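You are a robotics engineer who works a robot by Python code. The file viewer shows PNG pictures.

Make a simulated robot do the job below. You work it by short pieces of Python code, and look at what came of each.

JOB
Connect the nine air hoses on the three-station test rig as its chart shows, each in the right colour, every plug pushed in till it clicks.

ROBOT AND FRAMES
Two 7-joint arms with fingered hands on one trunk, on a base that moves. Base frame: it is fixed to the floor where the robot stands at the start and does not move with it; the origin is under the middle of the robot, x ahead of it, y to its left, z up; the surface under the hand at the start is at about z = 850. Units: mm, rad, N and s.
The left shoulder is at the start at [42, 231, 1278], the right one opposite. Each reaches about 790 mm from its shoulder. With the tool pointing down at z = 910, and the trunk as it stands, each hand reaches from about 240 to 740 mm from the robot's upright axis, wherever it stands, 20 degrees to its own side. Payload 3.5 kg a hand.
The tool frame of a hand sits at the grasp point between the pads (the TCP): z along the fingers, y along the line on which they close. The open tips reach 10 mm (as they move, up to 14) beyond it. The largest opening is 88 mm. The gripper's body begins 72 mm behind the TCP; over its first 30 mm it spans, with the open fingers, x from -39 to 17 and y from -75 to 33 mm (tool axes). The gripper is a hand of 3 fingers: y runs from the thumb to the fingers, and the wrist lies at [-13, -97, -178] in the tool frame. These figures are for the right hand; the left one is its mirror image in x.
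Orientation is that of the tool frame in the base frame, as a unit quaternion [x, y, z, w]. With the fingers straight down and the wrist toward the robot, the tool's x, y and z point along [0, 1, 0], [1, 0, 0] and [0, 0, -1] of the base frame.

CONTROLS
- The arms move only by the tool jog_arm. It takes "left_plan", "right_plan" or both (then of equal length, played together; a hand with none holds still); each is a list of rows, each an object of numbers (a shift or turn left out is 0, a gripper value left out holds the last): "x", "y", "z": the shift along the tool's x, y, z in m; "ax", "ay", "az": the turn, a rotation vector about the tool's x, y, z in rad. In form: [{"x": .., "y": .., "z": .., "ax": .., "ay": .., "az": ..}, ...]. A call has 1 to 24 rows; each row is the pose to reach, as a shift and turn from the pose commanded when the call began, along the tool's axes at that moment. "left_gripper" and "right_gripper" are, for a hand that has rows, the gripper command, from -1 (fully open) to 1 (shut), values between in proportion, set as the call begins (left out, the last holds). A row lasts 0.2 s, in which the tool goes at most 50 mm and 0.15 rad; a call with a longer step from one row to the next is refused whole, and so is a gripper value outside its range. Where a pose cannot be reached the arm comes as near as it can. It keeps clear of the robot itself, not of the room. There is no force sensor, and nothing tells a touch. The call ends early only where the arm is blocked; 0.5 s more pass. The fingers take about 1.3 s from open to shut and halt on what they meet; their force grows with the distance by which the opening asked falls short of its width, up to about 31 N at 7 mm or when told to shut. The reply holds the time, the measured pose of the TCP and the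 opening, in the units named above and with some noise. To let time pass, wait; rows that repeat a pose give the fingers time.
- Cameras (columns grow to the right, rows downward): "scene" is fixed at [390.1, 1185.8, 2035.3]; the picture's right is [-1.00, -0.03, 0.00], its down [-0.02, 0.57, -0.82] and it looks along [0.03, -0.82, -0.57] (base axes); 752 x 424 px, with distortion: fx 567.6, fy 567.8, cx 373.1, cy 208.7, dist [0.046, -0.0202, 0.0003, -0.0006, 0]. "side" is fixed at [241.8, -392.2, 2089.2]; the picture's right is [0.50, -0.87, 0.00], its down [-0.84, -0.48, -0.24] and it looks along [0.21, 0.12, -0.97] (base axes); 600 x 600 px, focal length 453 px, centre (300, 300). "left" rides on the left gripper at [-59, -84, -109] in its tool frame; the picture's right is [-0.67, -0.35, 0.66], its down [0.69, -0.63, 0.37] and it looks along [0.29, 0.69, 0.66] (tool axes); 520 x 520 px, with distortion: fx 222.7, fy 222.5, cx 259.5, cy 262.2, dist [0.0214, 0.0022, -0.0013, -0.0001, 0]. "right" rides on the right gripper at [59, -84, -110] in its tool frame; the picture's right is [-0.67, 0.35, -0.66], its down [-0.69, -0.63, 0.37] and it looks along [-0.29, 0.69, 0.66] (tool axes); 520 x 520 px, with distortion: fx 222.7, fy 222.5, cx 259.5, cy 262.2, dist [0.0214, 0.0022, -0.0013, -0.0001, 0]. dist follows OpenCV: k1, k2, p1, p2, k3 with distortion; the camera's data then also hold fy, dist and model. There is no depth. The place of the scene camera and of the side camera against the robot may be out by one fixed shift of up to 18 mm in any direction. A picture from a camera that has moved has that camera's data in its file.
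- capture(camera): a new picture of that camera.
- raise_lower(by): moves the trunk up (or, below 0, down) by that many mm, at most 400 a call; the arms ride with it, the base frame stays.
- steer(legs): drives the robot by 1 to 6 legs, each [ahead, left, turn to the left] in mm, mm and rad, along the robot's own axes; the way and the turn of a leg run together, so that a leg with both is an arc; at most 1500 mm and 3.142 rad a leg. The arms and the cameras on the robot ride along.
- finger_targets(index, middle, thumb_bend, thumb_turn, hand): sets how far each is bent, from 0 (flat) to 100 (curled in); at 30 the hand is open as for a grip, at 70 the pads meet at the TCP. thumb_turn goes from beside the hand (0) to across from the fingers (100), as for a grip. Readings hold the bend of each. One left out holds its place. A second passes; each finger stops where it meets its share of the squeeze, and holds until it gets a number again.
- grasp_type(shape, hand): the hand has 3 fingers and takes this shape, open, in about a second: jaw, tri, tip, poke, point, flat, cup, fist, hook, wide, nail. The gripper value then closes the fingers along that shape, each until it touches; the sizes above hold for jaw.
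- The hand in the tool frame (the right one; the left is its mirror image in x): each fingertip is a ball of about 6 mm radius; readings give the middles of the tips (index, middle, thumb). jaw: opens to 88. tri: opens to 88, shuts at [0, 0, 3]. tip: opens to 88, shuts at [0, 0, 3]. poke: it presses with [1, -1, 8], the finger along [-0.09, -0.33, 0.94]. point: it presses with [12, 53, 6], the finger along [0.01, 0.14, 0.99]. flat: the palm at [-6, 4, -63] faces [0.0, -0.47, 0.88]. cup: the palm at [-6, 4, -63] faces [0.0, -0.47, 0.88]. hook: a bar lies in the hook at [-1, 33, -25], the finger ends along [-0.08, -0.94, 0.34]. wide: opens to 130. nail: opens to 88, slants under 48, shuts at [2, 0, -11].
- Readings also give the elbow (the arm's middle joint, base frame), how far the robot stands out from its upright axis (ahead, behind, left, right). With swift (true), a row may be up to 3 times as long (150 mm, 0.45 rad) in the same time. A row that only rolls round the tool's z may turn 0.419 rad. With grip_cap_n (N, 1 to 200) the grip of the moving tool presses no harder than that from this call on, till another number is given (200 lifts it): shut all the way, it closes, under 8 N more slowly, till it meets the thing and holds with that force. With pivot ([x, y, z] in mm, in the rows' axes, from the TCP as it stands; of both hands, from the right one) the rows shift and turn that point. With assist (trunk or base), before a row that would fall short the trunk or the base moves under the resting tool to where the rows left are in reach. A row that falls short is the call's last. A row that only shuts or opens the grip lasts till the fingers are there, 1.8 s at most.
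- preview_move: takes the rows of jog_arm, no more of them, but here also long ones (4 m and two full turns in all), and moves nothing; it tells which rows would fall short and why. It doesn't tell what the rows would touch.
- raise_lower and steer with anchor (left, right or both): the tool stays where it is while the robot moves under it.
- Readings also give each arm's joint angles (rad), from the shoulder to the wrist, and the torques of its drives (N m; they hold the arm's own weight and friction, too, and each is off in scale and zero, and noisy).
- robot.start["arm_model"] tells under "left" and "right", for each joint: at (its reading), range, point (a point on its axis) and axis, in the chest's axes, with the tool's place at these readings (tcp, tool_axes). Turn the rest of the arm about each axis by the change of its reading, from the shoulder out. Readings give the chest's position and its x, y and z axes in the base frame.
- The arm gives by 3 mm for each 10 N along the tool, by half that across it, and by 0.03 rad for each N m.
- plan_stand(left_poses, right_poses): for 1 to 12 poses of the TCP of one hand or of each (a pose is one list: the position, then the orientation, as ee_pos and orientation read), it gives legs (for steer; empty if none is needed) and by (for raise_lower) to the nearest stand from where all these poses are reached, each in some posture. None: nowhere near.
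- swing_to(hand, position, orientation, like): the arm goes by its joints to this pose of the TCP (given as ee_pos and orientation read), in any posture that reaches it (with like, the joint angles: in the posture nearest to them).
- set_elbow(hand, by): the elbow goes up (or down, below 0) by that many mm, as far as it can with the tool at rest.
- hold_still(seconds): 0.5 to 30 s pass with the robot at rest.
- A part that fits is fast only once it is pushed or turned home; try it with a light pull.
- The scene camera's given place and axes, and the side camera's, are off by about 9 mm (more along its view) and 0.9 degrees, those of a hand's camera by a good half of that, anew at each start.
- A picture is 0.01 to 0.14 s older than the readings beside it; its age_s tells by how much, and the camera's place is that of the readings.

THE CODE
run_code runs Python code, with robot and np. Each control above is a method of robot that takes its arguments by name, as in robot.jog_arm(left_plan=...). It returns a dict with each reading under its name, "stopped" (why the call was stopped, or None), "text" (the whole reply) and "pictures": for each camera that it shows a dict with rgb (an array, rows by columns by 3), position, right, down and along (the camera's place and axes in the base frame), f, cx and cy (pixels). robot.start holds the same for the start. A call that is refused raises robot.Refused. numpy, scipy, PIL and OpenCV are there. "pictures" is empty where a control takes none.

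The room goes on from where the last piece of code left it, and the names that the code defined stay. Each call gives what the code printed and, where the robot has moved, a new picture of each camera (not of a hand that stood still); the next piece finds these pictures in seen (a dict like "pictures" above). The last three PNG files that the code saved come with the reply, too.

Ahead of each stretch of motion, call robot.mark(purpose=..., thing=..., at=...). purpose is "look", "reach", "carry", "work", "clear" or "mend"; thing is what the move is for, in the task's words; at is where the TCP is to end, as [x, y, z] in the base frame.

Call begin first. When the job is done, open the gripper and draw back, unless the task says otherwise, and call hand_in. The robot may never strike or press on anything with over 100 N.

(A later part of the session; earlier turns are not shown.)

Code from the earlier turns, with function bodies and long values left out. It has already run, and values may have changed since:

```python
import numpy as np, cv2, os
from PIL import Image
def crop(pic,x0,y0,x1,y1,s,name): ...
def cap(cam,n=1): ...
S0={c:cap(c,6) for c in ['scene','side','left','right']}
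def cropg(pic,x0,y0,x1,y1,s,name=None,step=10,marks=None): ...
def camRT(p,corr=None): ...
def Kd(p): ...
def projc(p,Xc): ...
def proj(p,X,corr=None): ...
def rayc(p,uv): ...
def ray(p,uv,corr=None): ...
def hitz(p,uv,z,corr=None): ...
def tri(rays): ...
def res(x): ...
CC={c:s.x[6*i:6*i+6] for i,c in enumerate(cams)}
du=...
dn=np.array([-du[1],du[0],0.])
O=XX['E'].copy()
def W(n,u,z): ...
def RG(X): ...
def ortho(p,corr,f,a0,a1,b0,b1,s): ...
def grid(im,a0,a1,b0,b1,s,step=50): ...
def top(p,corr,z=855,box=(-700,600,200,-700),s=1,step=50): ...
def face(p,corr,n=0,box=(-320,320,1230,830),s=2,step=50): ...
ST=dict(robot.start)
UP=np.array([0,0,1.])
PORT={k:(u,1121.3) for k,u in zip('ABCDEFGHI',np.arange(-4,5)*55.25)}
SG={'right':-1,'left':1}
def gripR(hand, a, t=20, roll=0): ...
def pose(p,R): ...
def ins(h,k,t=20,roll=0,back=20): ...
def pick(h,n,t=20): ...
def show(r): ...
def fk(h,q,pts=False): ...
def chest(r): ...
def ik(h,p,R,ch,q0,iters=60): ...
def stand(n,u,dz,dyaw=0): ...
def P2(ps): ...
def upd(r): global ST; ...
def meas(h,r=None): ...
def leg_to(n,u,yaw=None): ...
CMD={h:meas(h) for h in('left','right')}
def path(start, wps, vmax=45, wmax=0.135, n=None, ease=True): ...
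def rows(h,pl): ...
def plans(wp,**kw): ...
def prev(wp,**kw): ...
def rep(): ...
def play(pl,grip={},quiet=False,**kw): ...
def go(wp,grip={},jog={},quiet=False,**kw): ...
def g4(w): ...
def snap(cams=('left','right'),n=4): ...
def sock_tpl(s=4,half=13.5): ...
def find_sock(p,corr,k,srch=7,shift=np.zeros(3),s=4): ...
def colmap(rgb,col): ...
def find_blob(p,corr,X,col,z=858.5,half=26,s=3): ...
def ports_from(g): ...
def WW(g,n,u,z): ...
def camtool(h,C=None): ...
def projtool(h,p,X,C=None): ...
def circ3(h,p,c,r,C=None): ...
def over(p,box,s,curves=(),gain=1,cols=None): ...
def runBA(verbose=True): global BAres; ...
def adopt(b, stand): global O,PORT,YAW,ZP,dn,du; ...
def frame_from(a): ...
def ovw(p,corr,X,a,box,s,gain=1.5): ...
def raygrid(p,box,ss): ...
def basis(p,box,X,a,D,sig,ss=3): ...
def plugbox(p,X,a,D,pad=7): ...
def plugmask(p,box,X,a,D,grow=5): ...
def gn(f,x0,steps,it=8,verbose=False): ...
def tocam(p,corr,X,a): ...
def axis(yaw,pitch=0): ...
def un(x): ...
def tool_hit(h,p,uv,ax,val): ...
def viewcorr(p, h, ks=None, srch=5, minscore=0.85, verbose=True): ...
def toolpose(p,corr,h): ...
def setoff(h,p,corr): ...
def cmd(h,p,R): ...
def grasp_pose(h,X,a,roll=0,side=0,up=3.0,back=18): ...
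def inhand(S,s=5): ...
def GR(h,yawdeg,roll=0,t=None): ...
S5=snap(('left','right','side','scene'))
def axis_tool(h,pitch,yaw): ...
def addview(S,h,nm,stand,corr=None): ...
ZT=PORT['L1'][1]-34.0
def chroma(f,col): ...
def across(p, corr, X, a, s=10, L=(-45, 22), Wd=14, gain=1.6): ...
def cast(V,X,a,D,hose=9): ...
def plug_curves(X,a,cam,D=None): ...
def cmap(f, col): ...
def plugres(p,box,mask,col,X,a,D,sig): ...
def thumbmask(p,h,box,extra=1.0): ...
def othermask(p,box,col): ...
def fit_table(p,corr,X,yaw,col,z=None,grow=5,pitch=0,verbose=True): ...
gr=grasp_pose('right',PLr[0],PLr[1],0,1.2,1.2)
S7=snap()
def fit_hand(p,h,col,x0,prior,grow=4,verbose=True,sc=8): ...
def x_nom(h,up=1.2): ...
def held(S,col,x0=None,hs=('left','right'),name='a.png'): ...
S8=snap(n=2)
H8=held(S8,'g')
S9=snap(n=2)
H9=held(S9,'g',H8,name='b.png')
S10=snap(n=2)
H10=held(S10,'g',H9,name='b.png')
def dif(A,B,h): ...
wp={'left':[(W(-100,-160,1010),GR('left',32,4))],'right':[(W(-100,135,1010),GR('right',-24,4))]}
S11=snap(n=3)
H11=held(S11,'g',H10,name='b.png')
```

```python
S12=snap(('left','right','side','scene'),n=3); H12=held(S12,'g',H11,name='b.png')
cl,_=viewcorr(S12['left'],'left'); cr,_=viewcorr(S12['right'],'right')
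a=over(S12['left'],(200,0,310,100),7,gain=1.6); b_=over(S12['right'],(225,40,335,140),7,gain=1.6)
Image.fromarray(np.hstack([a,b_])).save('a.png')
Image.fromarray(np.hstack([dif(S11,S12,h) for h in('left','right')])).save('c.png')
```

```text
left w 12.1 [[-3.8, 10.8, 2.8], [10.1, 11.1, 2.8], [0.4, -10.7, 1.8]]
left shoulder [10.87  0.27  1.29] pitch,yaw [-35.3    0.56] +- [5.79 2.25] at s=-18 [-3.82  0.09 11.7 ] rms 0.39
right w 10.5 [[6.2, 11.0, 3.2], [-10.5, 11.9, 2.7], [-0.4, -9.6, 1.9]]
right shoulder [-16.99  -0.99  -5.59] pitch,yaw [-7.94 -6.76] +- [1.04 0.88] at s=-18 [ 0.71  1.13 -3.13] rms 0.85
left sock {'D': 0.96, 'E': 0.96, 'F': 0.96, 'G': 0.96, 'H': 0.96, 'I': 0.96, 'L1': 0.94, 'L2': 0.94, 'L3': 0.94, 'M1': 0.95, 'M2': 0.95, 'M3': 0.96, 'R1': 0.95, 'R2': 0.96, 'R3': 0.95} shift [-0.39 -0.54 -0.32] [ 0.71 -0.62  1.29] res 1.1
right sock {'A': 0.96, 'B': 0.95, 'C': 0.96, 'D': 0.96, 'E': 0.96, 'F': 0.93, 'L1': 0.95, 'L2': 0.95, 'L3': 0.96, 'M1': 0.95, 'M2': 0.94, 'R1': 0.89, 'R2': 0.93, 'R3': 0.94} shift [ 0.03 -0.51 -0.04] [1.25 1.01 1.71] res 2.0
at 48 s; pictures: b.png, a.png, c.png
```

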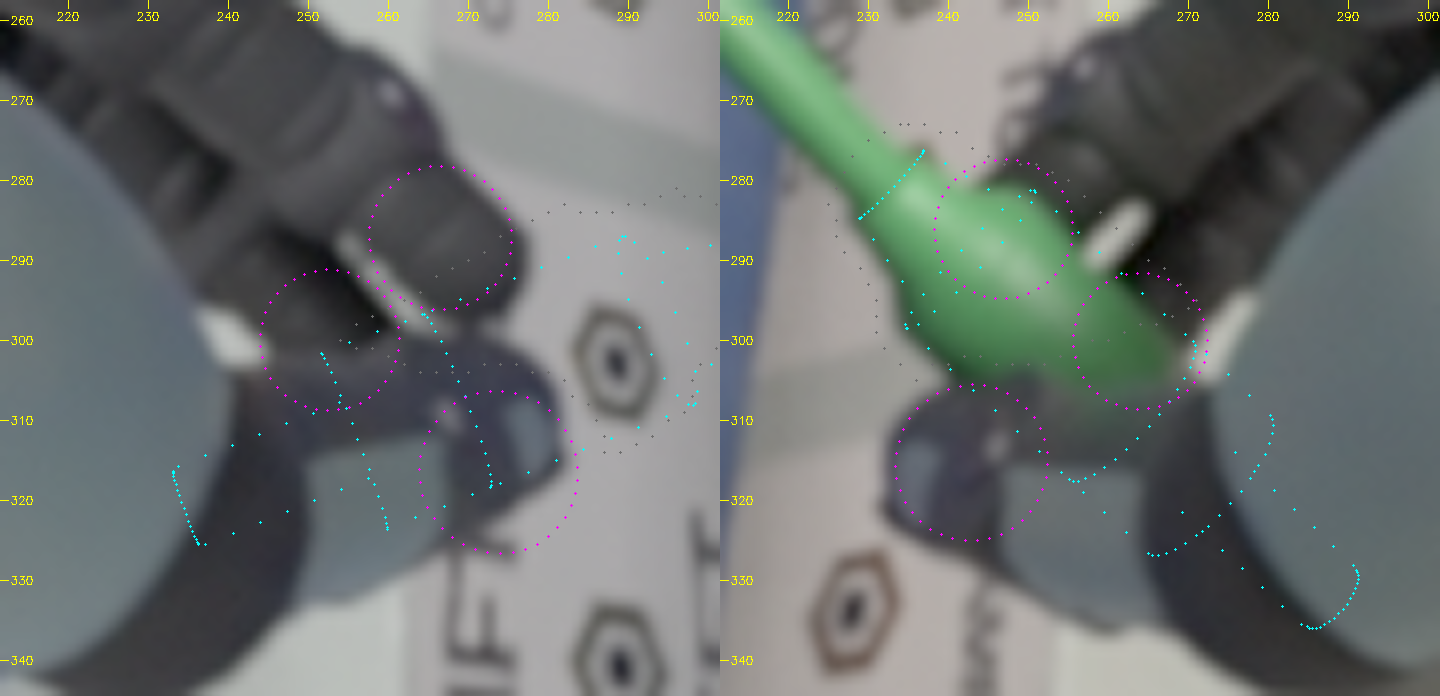

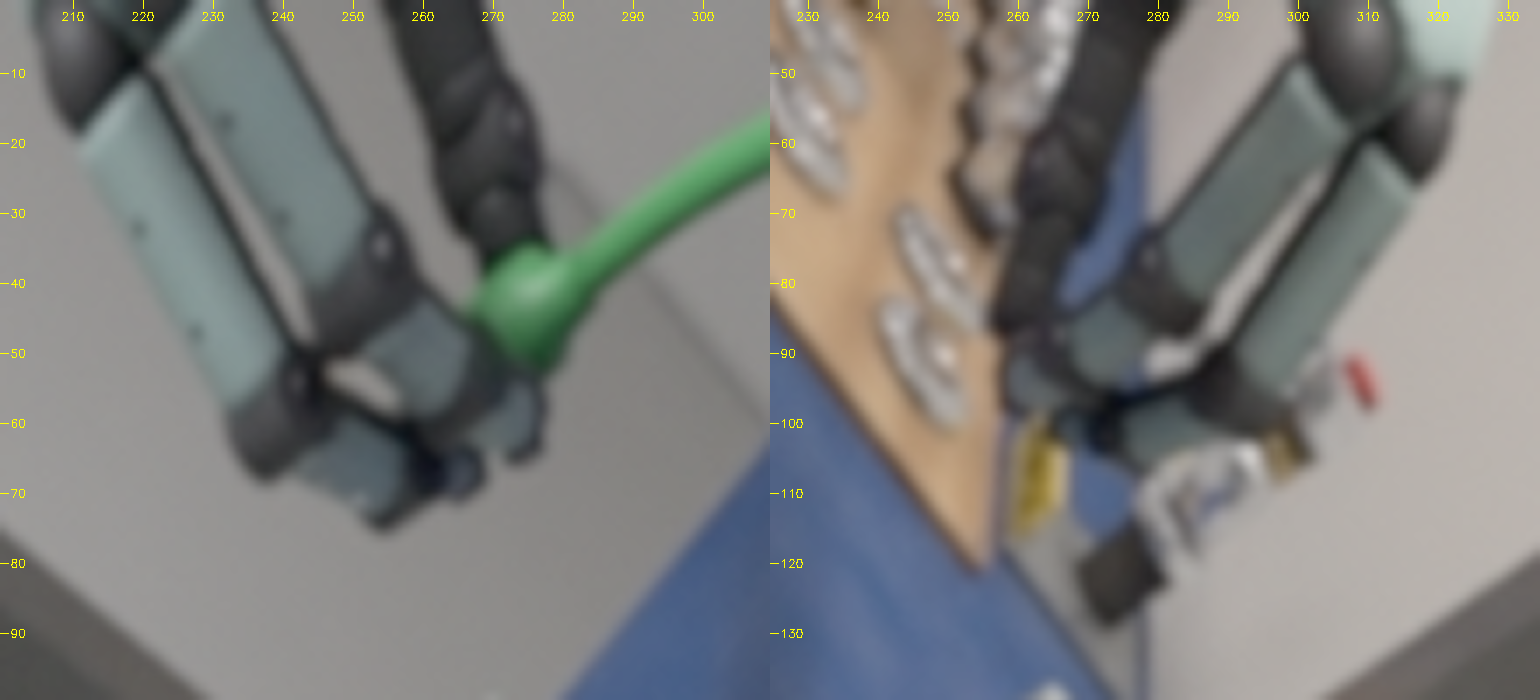

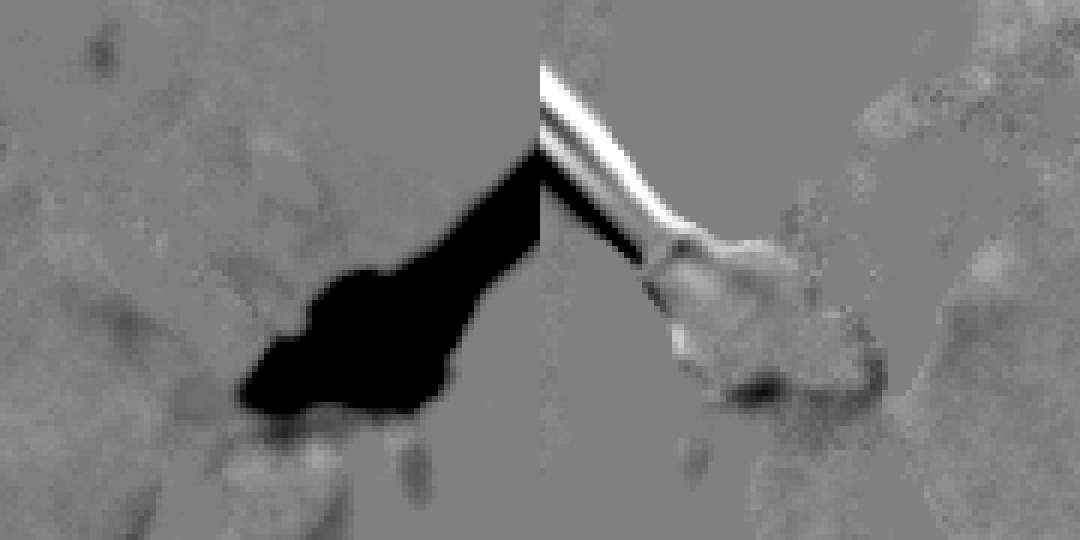

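```python
S13=snap(('left','right','side','scene'),n=2)
Image.fromarray(np.hstack([S13['left']['rgb'],S13['right']['rgb']])).resize((1560,780),Image.BICUBIC).save('a.png')
Image.fromarray(np.hstack([over(S13['side'],(220,200,450,430),3,gain=1.3),over(S13['scene'],(260,130,490,360),3,gain=1.3)])).save('c.png')
H13=held(S13,'g',H12,hs=('right',),name='b.png')
```

```text
right w 10.5 [[6.2, 11.0, 3.2], [-10.5, 11.9, 2.7], [-0.4, -9.6, 1.9]]
right shoulder [-16.99  -0.99  -5.59] pitch,yaw [-7.94 -6.76] +- [1.05 0.88] at s=-18 [ 0.71  1.13 -3.13] rms 0.86
at 48 s; pictures: a.png, c.png, b.png
```

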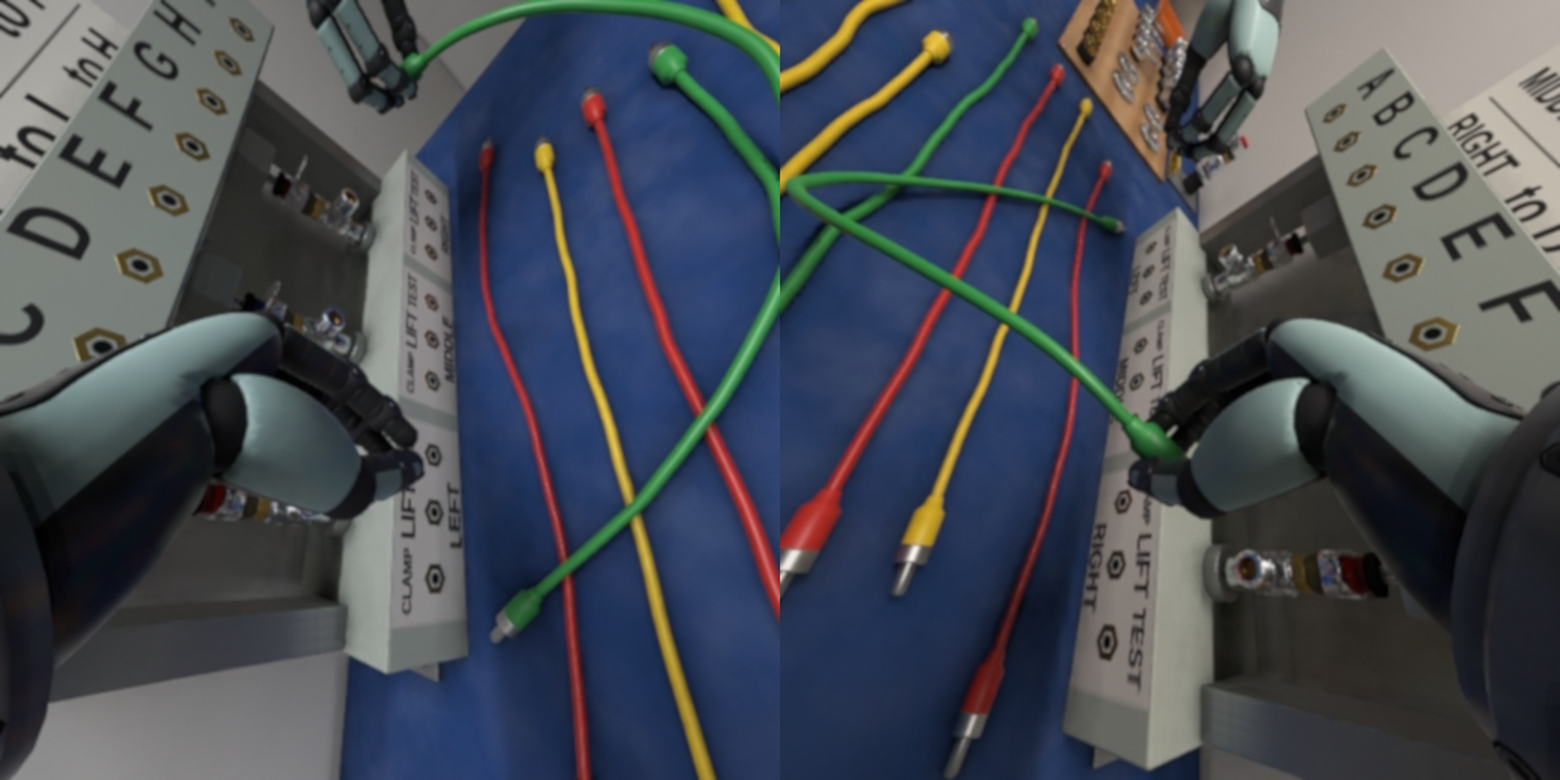

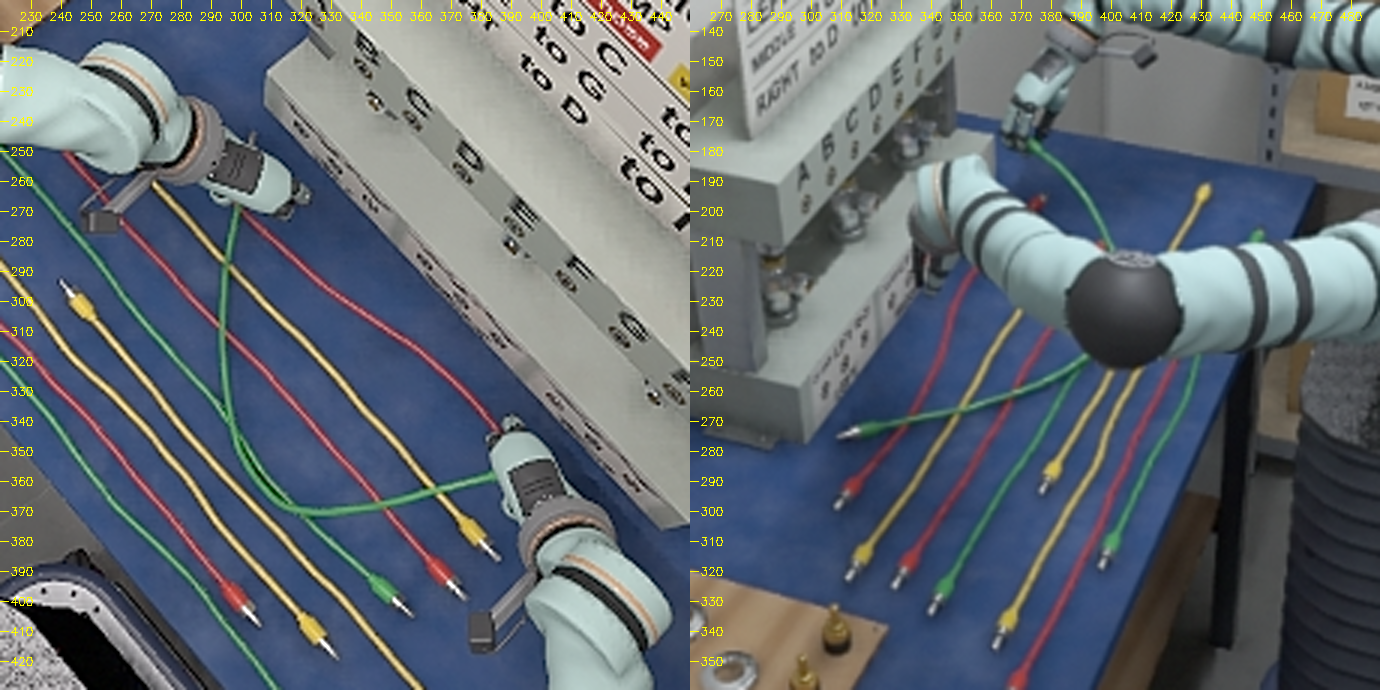

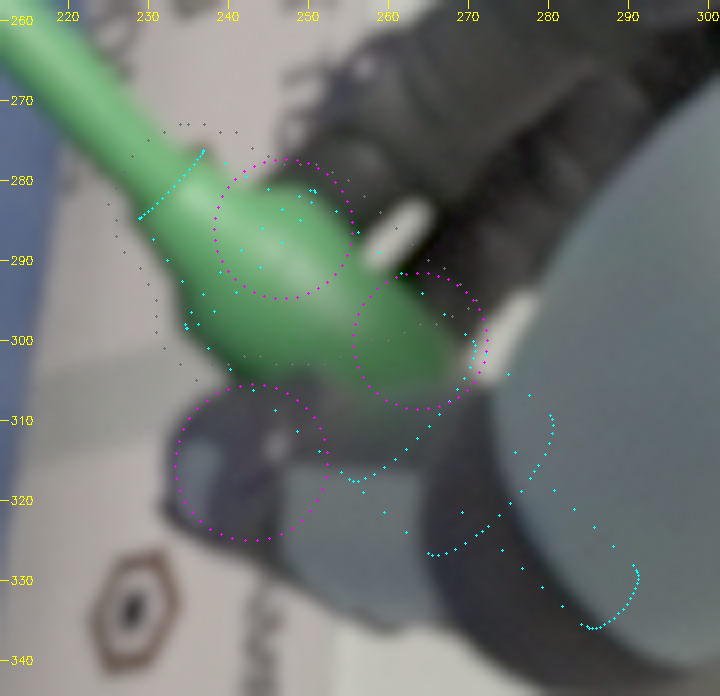

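```python
robot.mark(purpose='mend',thing='green hose (firm up the right grip)',at=[float(v) for v in CMD['right'][0]])
r=play({'right':[CMD['right']]},grip={'right':g4(2)},grip_cap_n=40,quiet=True)
print(r['text'])
S14=snap(('right','left'),n=2); H14=held(S14,'g',H13,hs=('right',),name='b.png')
Image.fromarray(np.hstack([over(S['left'],(220,10,310,90),8,gain=1.8) for S in(S13,S14)])).save('a.png')
```

```text
clock: 49.2
left_ee_pos: [548.6, -246.8, 1008.0]
left_orientation: [0.989, 0.114, 0.088, 0.026]
left_width: 4.9
left_shape: jaw
left_bend: [68.0, 67.0, 68.0, 100.0]
left_fingertips: [[-5.6, 7.8, 2.5], [8.9, 8.4, 3.4], [-0.3, -9.6, 3.0]]
left_joint angles: [1.707, 1.349, -1.564, 1.812, 1.997, -0.731, -0.11]
left_joint torques: [10.33, 2.53, 8.34, -1.87, 0.16, 0.28, -0.06]
left_elbow: [352.4, 97.7, 1232.0]
right_ee_pos: [455.1, -526.7, 1010.1]
right_orientation: [0.367, 0.926, 0.0, 0.092]
right_width: 10.4
right_shape: jaw
right_bend: [67.0, 67.0, 67.0, 100.0]
right_fingertips: [[6.2, 11.2, 3.4], [-9.2, 10.0, 2.7], [0.5, -9.7, 1.5]]
right_joint angles: [1.131, 0.766, -0.56, 1.723, 1.716, -1.564, 0.204]
right_joint torques: [16.17, 4.08, 6.29, 1.13, 0.23, 0.21, -0.03]
right_elbow: [134.3, -719.7, 1061.4]
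right joints allow a turn about the tool's z of: [1.745, -1.571]
trunk travel left (down, up): [-225.0, 230.0]
robot x, y, heading: [-42.2, -259.4, -0.327]
stands out: [589.0, 249.0, 538.0, 458.0]
chest position: [-26.0, -261.3, 1148.0]
chest axes: [[0.9356, -0.3226, -0.1432], [0.3259, 0.9454, -0.0004], [0.1355, -0.0463, 0.9897]]
right w 10.4 [[6.2, 11.2, 3.4], [-9.2, 10.0, 2.7], [0.5, -9.7, 1.5]]
right shoulder [-15.74   1.18  -4.54] pitch,yaw [2.43 0.32] +- [0.88 0.77] at s=-18 [ 2.24  1.08 -5.31] rms 1.05
at 49 s; pictures: scene, left, side, b.png, a.png
```

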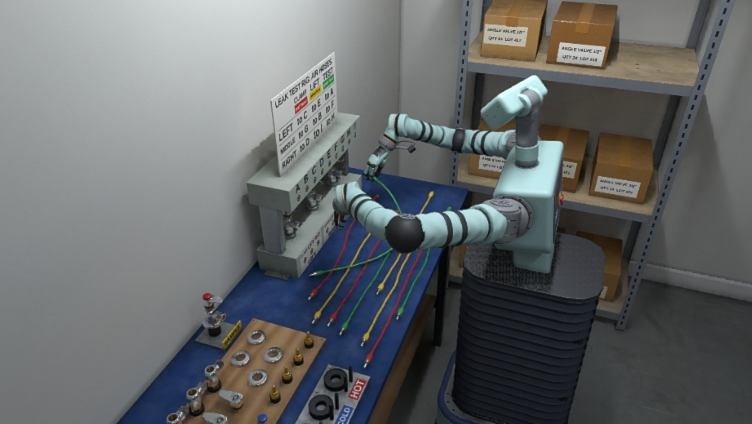

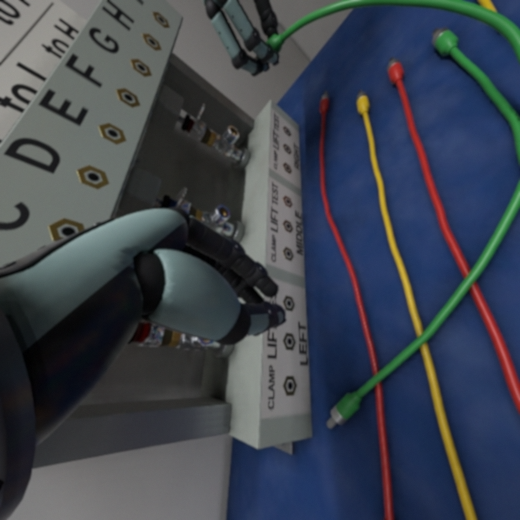

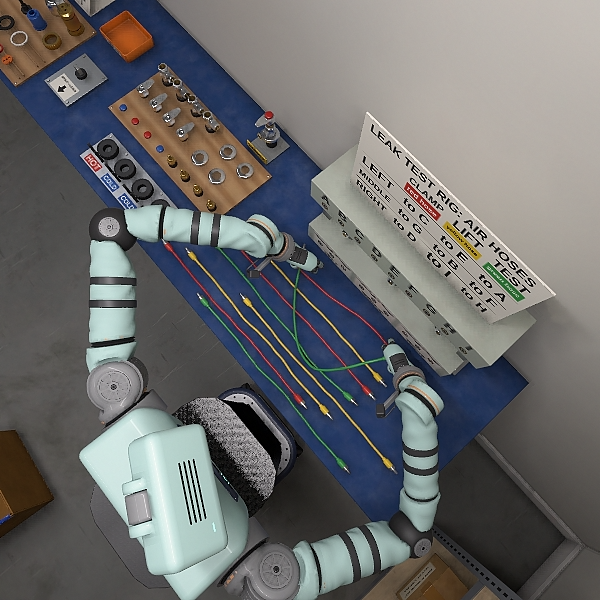

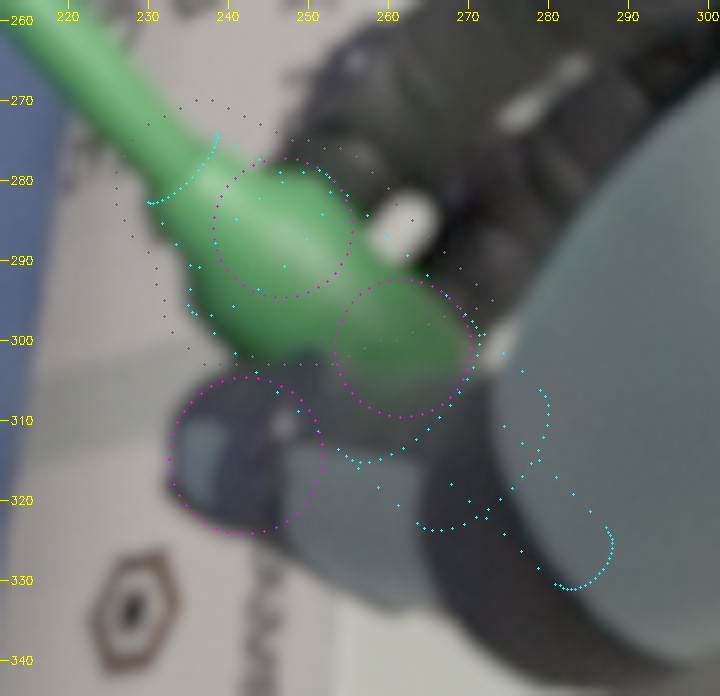

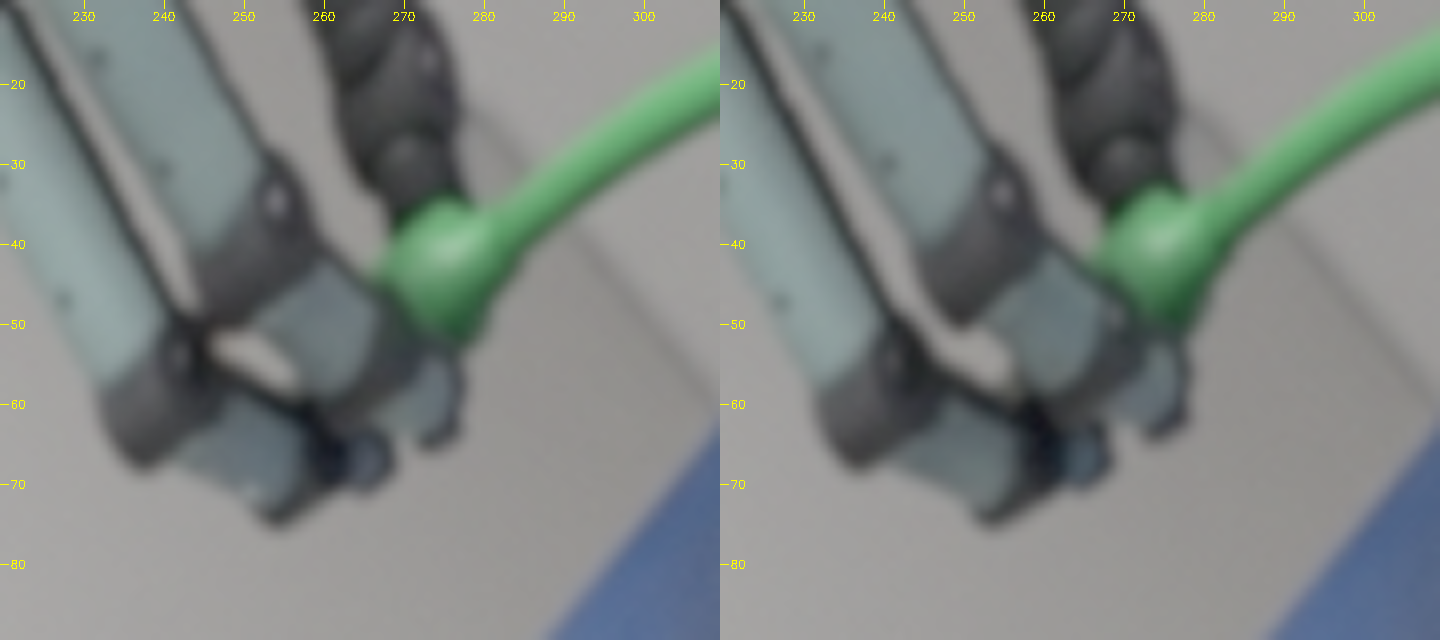

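```python
# side-on maps: pictures laid on planes of constant u
def sideview(p,corr,u,box=(-60,160,1420,840),s=1.6,step=20):
    return grid(ortho(p,corr,lambda A,B:W(A,u+0*A,B),*box,s),*box,s,step)
print('chart corners')
for nm,o in (('bl',[('right',S0['right'],(230.5,146)),('left',S0['left'],(342.5,131.5)),('scene',S0['scene'],(279.3,176.5))]),
             ('tl',[('right',S0['right'],(328.7,22.5)),('side',S0['side'],(366.5,111.5)),('scene',S0['scene'],(270.7,99))]),
             ('tr',[('side',S0['side'],(555.5,294)),('scene',S0['scene'],(334.5,52))])):
    print(nm,RG(tri([ray(p,uv,CC[c]) for c,p,uv in o])))
c5l,_=viewcorr(S5['left'],'left',verbose=False); c5r,_=viewcorr(S5['right'],'right',verbose=False)
c7l,_=viewcorr(S7['left'],'left',verbose=False); c7r,_=viewcorr(S7['right'],'right',verbose=False)
bx=(-40,150,1200,860)
Image.fromarray(np.hstack([sideview(S13['left'],cl,0,bx,2.2),sideview(S13['left'],cl,170,bx,2.2),sideview(S13['right'],cr,-170,bx,2.2)])).save('a.png')
Image.fromarray(np.hstack([sideview(S7['right'],c7r,0,bx,2.2),sideview(S5['right'],c5r,0,bx,2.2),sideview(S0['scene'],CC['scene'],-255,bx,2.2)])).save('b.png')
# wrist outline with spheres about the wrist centre
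ims=[]
for cam,h,c,box in(('right','left',c5r,(290,0,500,200)),('left','right',c5l,(30,0,240,200))):
    p=S5[cam]; pt,Rt=toolpose(S5[h],c5l if h=='left' else c5r,h); wc=pt+Rt@np.array([12.7*SG[h],-97,-178]); R,t=camRT(p,c)
    v=wc-t; v/=np.linalg.norm(v); _,e1,e2=frame_from(v); th=np.linspace(0,6.28,80)
    cs=[proj(p,wc+r_*(np.outer(np.cos(th),e1)+np.outer(np.sin(th),e2)),c) for r_ in(40,50,60)]
    ims.append(over(p,box,3.5 if 0 else 3,cs,1.2))
Image.fromarray(np.hstack(ims)).save('c.png')
```

```text
chart corners
bl [  62.06 -209.45 1177.15]
tl [  61.65 -208.06 1416.8 ]
tr [  60.41  209.1  1416.5 ]
at 49 s; pictures: a.png, b.png, c.png
```

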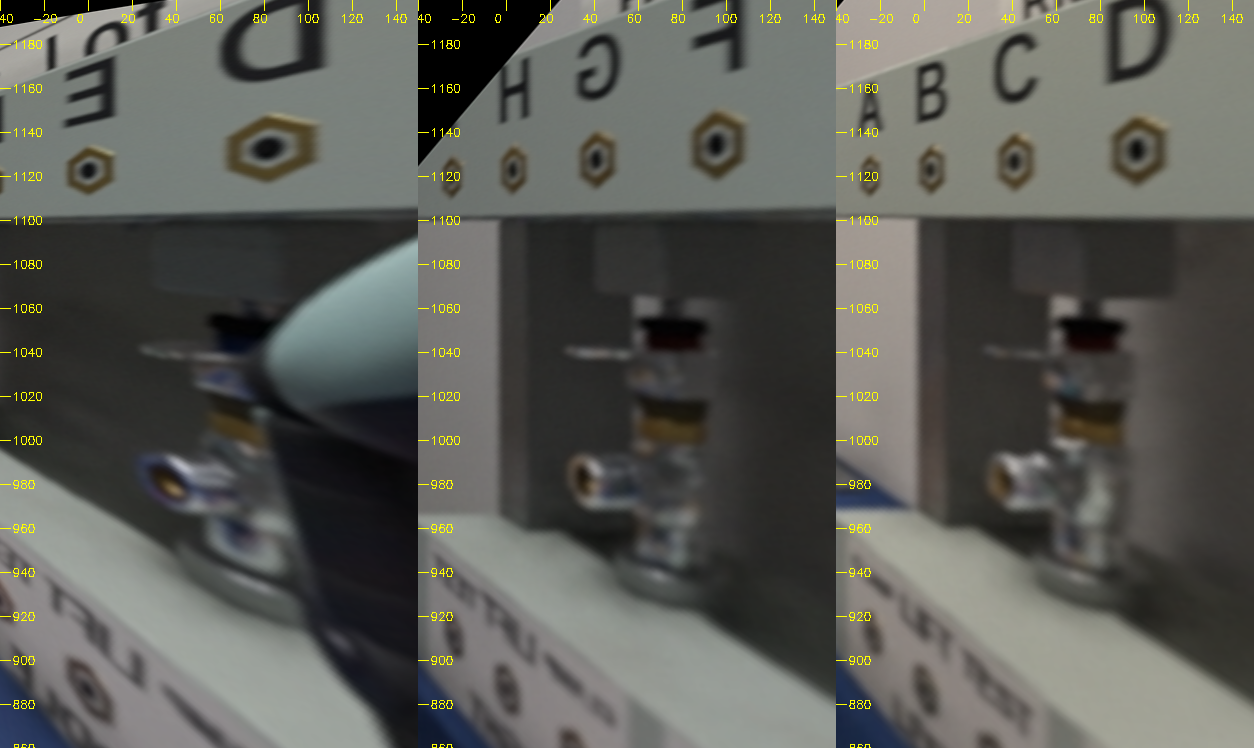

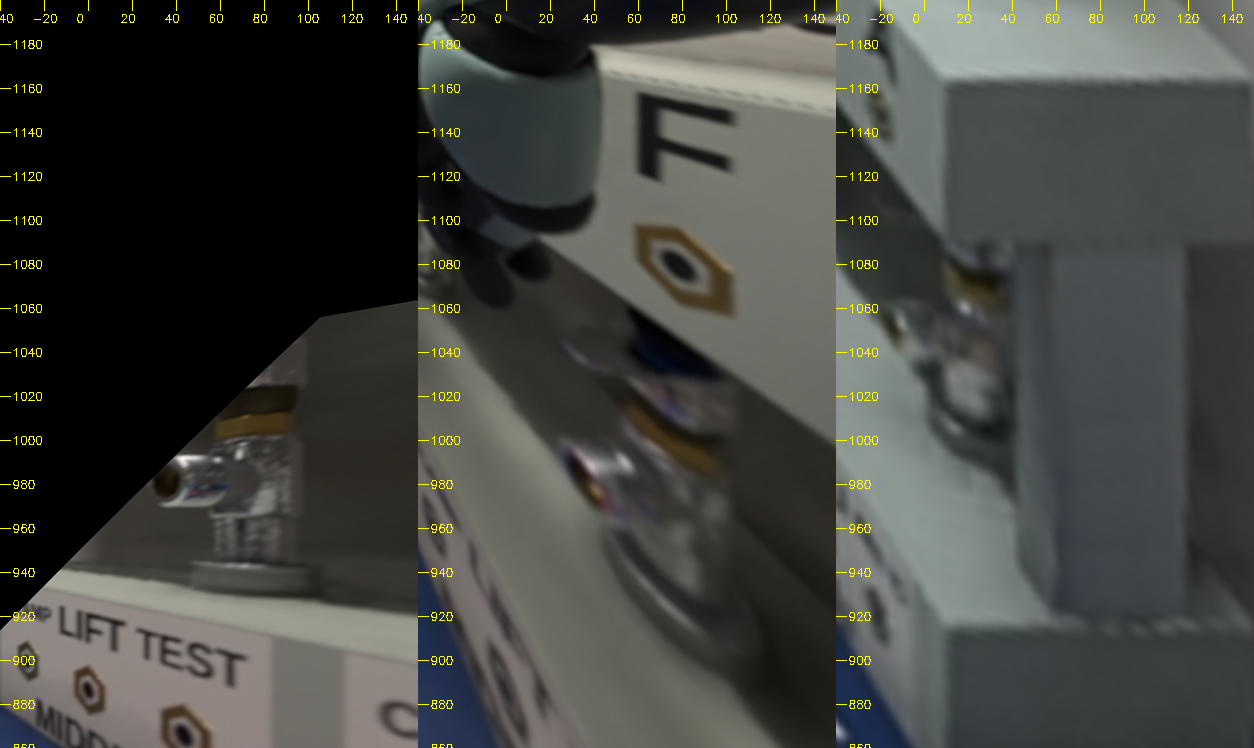

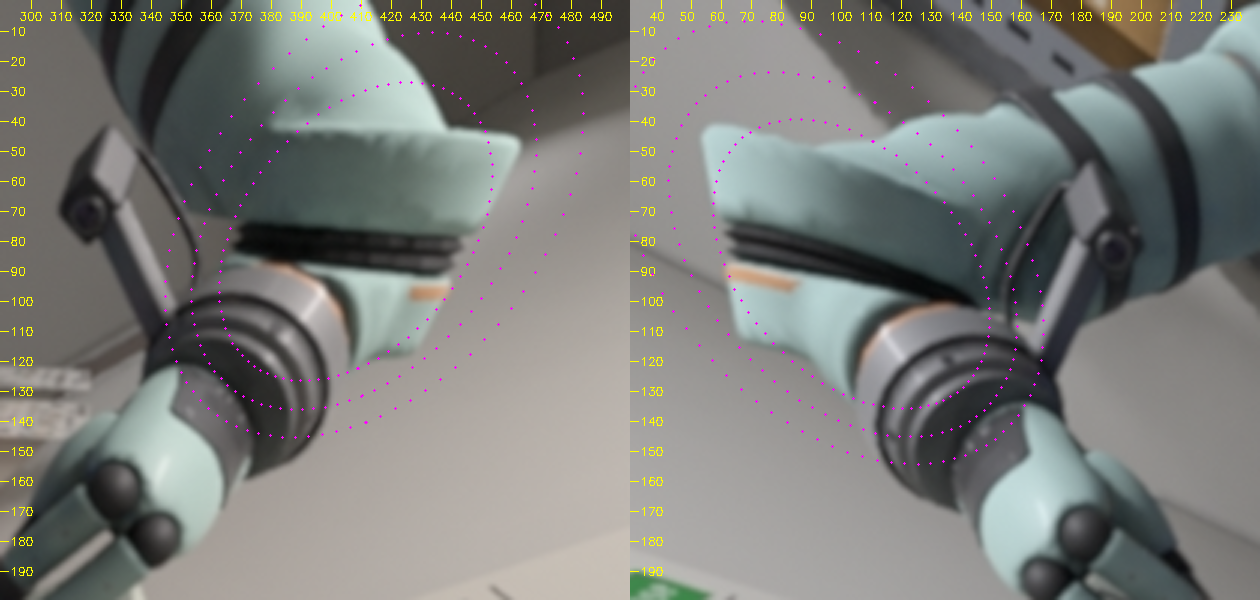

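```python
def hand_caps(h,w):
    g=w/2+5.8; m=np.array([-SG[h],1,1.])
    C=[]
    for xs in((5.3,8,10,9),(-9.3,-10.5,-12,-14.5)):
        P=[(xs[0],g,3),(xs[1],g*0.93+6,-8.5),(xs[2],14+0.75*g,-29),(xs[3],24,-68)]
        C+=[(P[0],P[1],5.8,'f'),(P[1],P[2],6.8,'f'),(P[2],P[3],8,'f')]
    C+=[((5,20,-72),(0,-35,-110),13,'p'),((-12,20,-72),(-20,-35,-110),14,'p')]
    T=[(0,-g,2.3),(1,-g*0.85-9,-12),(3,-g*0.55-18,-40),(5,-15,-75)]
    C+=[(T[0],T[1],6.3,'t'),(T[1],T[2],8,'t'),(T[2],T[3],12,'t')]
    C+=[((-13,-62,-131),(-13,-70,-142),34,'w'),((-13,-97,-178),(-13,-97,-178),46,'w'),((59,-88,-113),(63,-97,-122),15,'c'),((15,-65,-135),(59,-92,-120),7,'c')]
    return [(np.array(a)*m,np.array(b)*m,r,k) for a,b,r,k in C]
def spheres(h,w):
    P=[];R=[];K=[]
    for a,b,r,k in hand_caps(h,w):
        n=max(1,int(np.linalg.norm(b-a)/max(r*0.5,3))+1)
        for t in np.linspace(0,1,n): P.append(a+(b-a)*t);R.append(r);K.append(k)
    return np.array(P),np.array(R),np.array(K)
def boxes():
    B={'base':((0.3,150),(-270,270),(850,930.5)),'beam':((0.3,150),(-270,270),(1100,1176)),'chart':((60,66),(-210,210),(1176,1418)),
       'colL':((50,112),(-268,-238),(930,1100)),'colR':((50,112),(238,268),(930,1100)),'board':((-190,42),(-900,-474),(850,905)),'taps':((-352,-232),(-900,-545),(850,905))}
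    for u in(-170,0,170):
        B['spout%d'%u]=((35,60),(u-12,u+12),(970,994)); B['lever%d'%u]=((26,60),(u-7,u+7),(1036,1044)); B['valve%d'%u]=((49,100),(u-25,u+25),(930,1100))
    return B
BOX=boxes(); PLUGGED={}
def clear(h,p,R,w,table=False):
    P,r,K=spheres(h,w); Q=RG(p+P@R.T); out=[]
    BB=dict(BOX)
    for k in PLUGGED: u,z=PORT[k]; BB['plug'+k]=((-34,0),(u-7,u+7),(z-7,z+7))
    for nm,b in BB.items():
        b=np.array(b,float); d=np.linalg.norm(np.maximum(np.maximum(b[:,0]-Q,Q-b[:,1]),0),axis=1)-r; i=d.argmin(); out.append((round(float(d[i]),1),nm,str(K[i])))
    if table: d=Q[:,2]-r-ZT; out.append((round(float(d.min()),1),'table',str(K[d.argmin()])))
    return sorted(out)
def handgap(pl,Rl,wl,pr,Rr,wr):
    A,ra,_=spheres('left',wl); B,rb,_=spheres('right',wr); A=pl+A@Rl.T; B=pr+B@Rr.T
    return float((np.linalg.norm(A[:,None]-B[None],axis=2)-ra[:,None]-rb[None]).min())
def occl(cam,X,hands):
    # least gap between the sight lines cam->X and the hands' spheres
    out=np.full(len(X),99.)
    for h,p,R,w in hands:
        P,r,K=spheres(h,w); P=p+P@R.T; keep=np.linalg.norm(P-cam,axis=1)>r+22; P=P[keep]; r=r[keep]
        for i,x in enumerate(X):
            d=x-cam; L=np.linalg.norm(d); d/=L; t=np.clip((P-cam)@d,0,L); out[i]=min(out[i],(np.linalg.norm(cam+t[:,None]*d-P,axis=1)-r).min())
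    return out
def campose(h,p,R):
    Rt,tt=camtool(h); return R@Rt,p+R@tt
def checkpath(pl,ws):
    for h in pl:
        c=[(clear(h,p,R,ws[h])[0],i) for i,(p,R) in enumerate(pl[h])]; print(h,'least clearance',min(c),'of',len(c))
    N=len(next(iter(pl.values()))); g=[handgap(*(pl['left'][i] if 'left' in pl else CMD['left']),ws['left'],*(pl['right'][i] if 'right' in pl else CMD['right']),ws['right']) for i in range(N)]
    print('hand gap',round(min(g),1))
def view_eval(ho,po,Ro,wo,hp,pp,Rp,X,a):
    Rc,tc=campose(ho,po,Ro); S=np.array([15,8,2,-5,-30,-36.]); pts=X+np.outer(S,a)
    oc=occl(tc,pts,[(ho,po,Ro,wo),(hp,pp,Rp,10)]); uv=projc(S0[ho],(pts-tc)@Rc); v=RG(O+tc-pts[0]); d=np.linalg.norm(v)
    return dict(oc=oc.round(1),uv=uv[0].round(),d=round(d),elev=round(np.degrees(np.arcsin(v[2]/d))),behind=round(np.degrees(np.arcsin(-v[0]/d))),clr=clear(ho,po,Ro,wo)[0],gap=round(handgap(po,Ro,wo,pp,Rp,10) if ho=='left' else handgap(pp,Rp,10,po,Ro,wo)))
Rp=GR('right',0,10,3); X=W(-21,55,1122.4); pp=X-Rp@np.array([-15.7,1,-4.5])
print(clear('right',pp+dn*21,Rp,10)[:4])
for n,u,z,yaw,roll,t in[(-40,-50,1060,15,10,10),(-40,-40,1040,10,20,10),(-30,-20,1030,10,30,10),(-30,0,1010,5,30,10),(-35,-60,1090,15,10,10),(-25,-20,1000,10,10,10),(-25,0,980,10,20,10),(-25,-30,1030,20,10,0)]:
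    print((n,u,z,yaw,roll,t),view_eval('left',W(n,u,z),GR('left',yaw,roll,t),26,'right',pp,Rp,X,dn))
```

```text
[(-3.0, 'beam', 'f'), (25.8, 'chart', 'w'), (54.7, 'valve0', 'f'), (81.6, 'lever0', 'f')]
(-40, -50, 1060, 15, 10, 10) {'oc': array([ 2.3, -1.8, -4.7,  0.2,  5.7, 10.7]), 'uv': array([179., 199.]), 'd': 221, 'elev': 4, 'behind': 36, 'clr': (20.4, 'beam', 'f'), 'gap': 57}
(-40, -40, 1040, 10, 20, 10) {'oc': array([-2.8, -0.5, -4.2, -0.5,  6.1, 10.9]), 'uv': array([172., 208.]), 'd': 227, 'elev': -5, 'behind': 33, 'clr': (26.6, 'beam', 'f'), 'gap': 63}
(-30, -20, 1030, 10, 30, 10) {'oc': array([-1.1, -0.1, -4.8, -0.9,  6.3, 11.2]), 'uv': array([178., 207.]), 'd': 218, 'elev': -14, 'behind': 32, 'clr': (20.3, 'beam', 'p'), 'gap': 55}
(-30, 0, 1010, 5, 30, 10) {'oc': array([-2.7, -0.2, -4.1, -1.1,  6.3, 11.4]), 'uv': array([141., 207.]), 'd': 209, 'elev': -20, 'behind': 31, 'clr': (17.1, 'beam', 'w'), 'gap': 51}
(-35, -60, 1090, 15, 10, 10) {'oc': array([ 2.5, -2.3, -5.5,  0.1,  4.8, 10. ]), 'uv': array([213., 204.]), 'd': 230, 'elev': 12, 'behind': 33, 'clr': (14.4, 'beam', 'f'), 'gap': 60}
(-25, -20, 1000, 10, 10, 10) {'oc': array([ 4.9, -0.4, -5.1, -0.8,  6.3, 11.1]), 'uv': array([ 82., 172.]), 'd': 195, 'elev': -13, 'behind': 34, 'clr': (15.7, 'beam', 'w'), 'gap': 50}
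(-25, 0, 980, 10, 20, 10) {'oc': array([ 5. , -0.3, -5.1, -0.8,  6.8, 11.9]), 'uv': array([ 69., 169.]), 'd': 202, 'elev': -24, 'behind': 33, 'clr': (21.9, 'beam', 'w'), 'gap': 59}
(-25, -30, 1030, 20, 10, 0) {'oc': array([ 4.5, -0.8, -5.3, -0.5,  5.3, 10.2]), 'uv': array([155., 156.]), 'd': 189, 'elev': -1, 'behind': 34, 'clr': (-2.4, 'beam', 'p'), 'gap': 47}
at 49 s; pictures: none, as the robot has not moved
```

```python
X=W(-78,55,1122.4); pp=X-Rp@np.array([-15.7,1,-4.5])
for n,u,z,yaw,roll,t in[(-40,-50,1060,15,10,10),(-35,-40,1060,5,10,10),(-35,-30,1050,0,10,10),(-35,-30,1040,0,20,10),(-35,-20,1020,0,20,10),(-35,-50,1100,5,10,10),(-35,-50,1120,5,0,10)]:
    print((n,u,z,yaw,roll,t),view_eval('left',W(n,u,z),GR('left',yaw,roll,t),26,'right',pp,Rp,X,dn))
wp={'right':[(pp,Rp)],'left':[(W(-35,-40,1060),GR('left',5,10,10))]}
pl=plans(wp,vmax=30,wmax=0.1); checkpath(pl,{'left':26,'right':10}); r=prev(wp)
```

```text
(-40, -50, 1060, 15, 10, 10) {'oc': array([ 7.5,  2.2, -2.3, -2.8,  2.4,  7.5]), 'uv': array([207., 143.]), 'd': 193, 'elev': 5, 'behind': 22, 'clr': (20.4, 'beam', 'f'), 'gap': 62}
(-35, -40, 1060, 5, 10, 10) {'oc': array([ 9.5,  3.9, -0.9, -4. ,  1.1,  6.1]), 'uv': array([199., 161.]), 'd': 192, 'elev': 5, 'behind': 16, 'clr': (18.6, 'beam', 'w'), 'gap': 57}
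(-35, -30, 1050, 0, 10, 10) {'oc': array([10.5,  4.9, -0.4, -4.7,  1. ,  5.8]), 'uv': array([181., 166.]), 'd': 186, 'elev': 2, 'behind': 14, 'clr': (11.2, 'beam', 'w'), 'gap': 51}
(-35, -30, 1040, 0, 20, 10) {'oc': array([11.6,  5.3, -0. , -4. ,  2. ,  6.8]), 'uv': array([190., 166.]), 'd': 199, 'elev': -6, 'behind': 13, 'clr': (7.4, 'beam', 'w'), 'gap': 62}
(-35, -20, 1020, 0, 20, 10) {'oc': array([11.6,  5.3, -0.1, -5. ,  2.3,  7.6]), 'uv': array([160., 151.]), 'd': 193, 'elev': -12, 'behind': 14, 'clr': (7.4, 'beam', 'w'), 'gap': 61}
(-35, -50, 1100, 5, 10, 10) {'oc': array([ 9.1,  3.1, -2.1, -4. ,  0. ,  5.5]), 'uv': array([242., 183.]), 'd': 209, 'elev': 16, 'behind': 15, 'clr': (17.8, 'beam', 'f'), 'gap': 59}
(-35, -50, 1120, 5, 0, 10) {'oc': array([ 8.7,  2.6, -2.4, -4.6, -0.5,  4.9]), 'uv': array([245., 185.]), 'd': 207, 'elev': 26, 'behind': 14, 'clr': (17.6, 'beam', 'f'), 'gap': 53}
right least clearance ((71.7, 'beam', 'w'), 5) of 7
left least clearance ((18.6, 'beam', 'w'), 6) of 7
hand gap 56.9
6 every row is in reach
left fingertips at the last pose, as now bent (base frame): [[565.0, -390.0, 1057.0], [579.0, -394.0, 1059.0], [574.0, -375.0, 1055.0]]
right fingertips at the last pose, as now bent (base frame): [[484.0, -440.0, 1115.0], [498.0, -446.0, 1116.0], [483.0, -461.0, 1113.0]]
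at 49 s; pictures: scene, side
```

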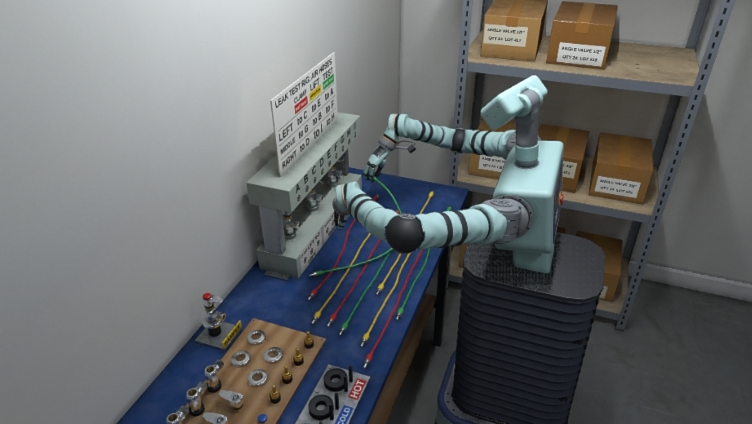

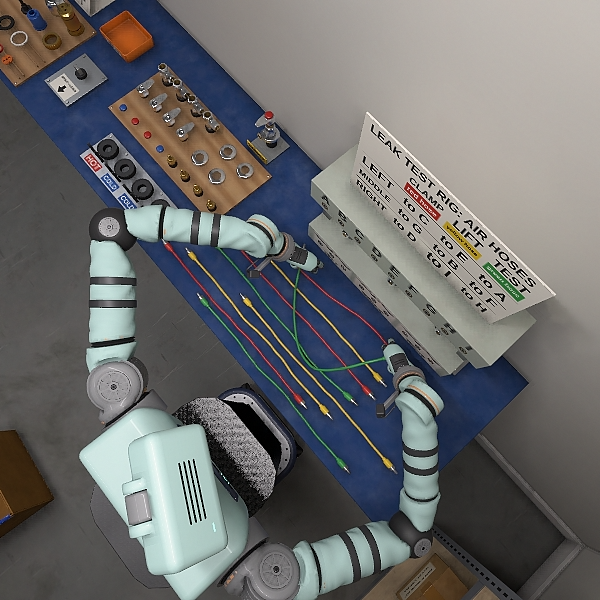

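```python
robot.mark(purpose='carry',thing='green hose to port F',at=[float(v) for v in pp])
r=play(pl,grip={'left':g4(26)})
S15=snap(('left','right'),n=3)
print(ST['right_fingertips'])
cl,_=viewcorr(S15['left'],'left'); cr,_=viewcorr(S15['right'],'right')
setoff('left',S15['left'],cl); setoff('right',S15['right'],cr)
H15=held(S15,'g',H14,hs=('right',),name='b.png')
def hand2world(h,p,corr,x):
    pt,Rt=toolpose(p,corr,h); return pt+Rt@x[:3],Rt@axis_tool(h,x[3],x[4])
Xw,aw=hand2world('right',S15['right'],cr,H15['right']); print(RG(Xw),RG(O+aw))
c=proj(S15['left'],Xw,cl).round().astype(int)
Image.fromarray(np.hstack([ovw(S15['left'],cl,Xw,aw,(c[0]-40,c[1]-45,c[0]+45,c[1]+35),9),over(S15['left'],(c[0]-40,c[1]-45,c[0]+45,c[1]+35),9,gain=1.5)])).save('a.png')
```

```text
left nuz [ -34.3  -39.  1058.9] err [ 0.7  1.  -1.1] rot(mrad) [-6. -6. -3.] w 25.1 q [1.656, 0.874, -1.248, 1.189, 2.529, -1.159, -0.693] elbow [-312. -319. 1199.]
right nuz [ -91.    55.6 1115.7] err [ 2.4  0.6 -1.3] rot(mrad) [-5.  1. -1.] w 4.0 q [1.487, 0.56, -0.546, 1.225, 2.225, -1.787, -0.12] elbow [-291.  335. 1133.]
clock 51.2 chest [-639.8   40.2 1148.7]
[[5.1, 7.1, 3.6], [-8.9, 6.4, 2.6], [-1.0, -7.3, 2.2]]
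left sock {'G': 0.95, 'H': 0.96, 'I': 0.96, 'L3': 0.94, 'M1': 0.93, 'M2': 0.94, 'M3': 0.96, 'R1': 0.95, 'R2': 0.94, 'R3': 0.94} shift [-0.3  -0.61  0.89] [ 1.44 -0.82  1.4 ] res 2.4
right sock {'F': 0.97, 'G': 0.97, 'L1': 0.94, 'L2': 0.92, 'L3': 0.94, 'M1': 0.94, 'M2': 0.95, 'M3': 0.95, 'R1': 0.96} shift [ 0.56 -0.49 -0.02] [-2.69  1.22  0.96] res 1.2
left actual [ -33.99  -39.37 1059.48] off [ 1.01  0.63 -0.52] [-5.03 -3.92 -3.28]
right actual [ -90.77   54.61 1115.59] off [ 2.68 -0.45 -1.4 ] [-5.99  1.38 -3.69]
right w 4.0 [[5.1, 7.1, 3.6], [-8.9, 6.4, 2.6], [-1.0, -7.3, 2.2]]
right shoulder [-17.61  -0.23   2.95] pitch,yaw [ 3.35 -0.  ] +- [15.81  2.27] at s=-18 [ 0.36 -0.22  1.9 ] rms 0.21
[ -73.03   54.55 1113.58] [ 1.  0. -0.]
at 51 s; pictures: scene, right, left, side, b.png, a.png
```

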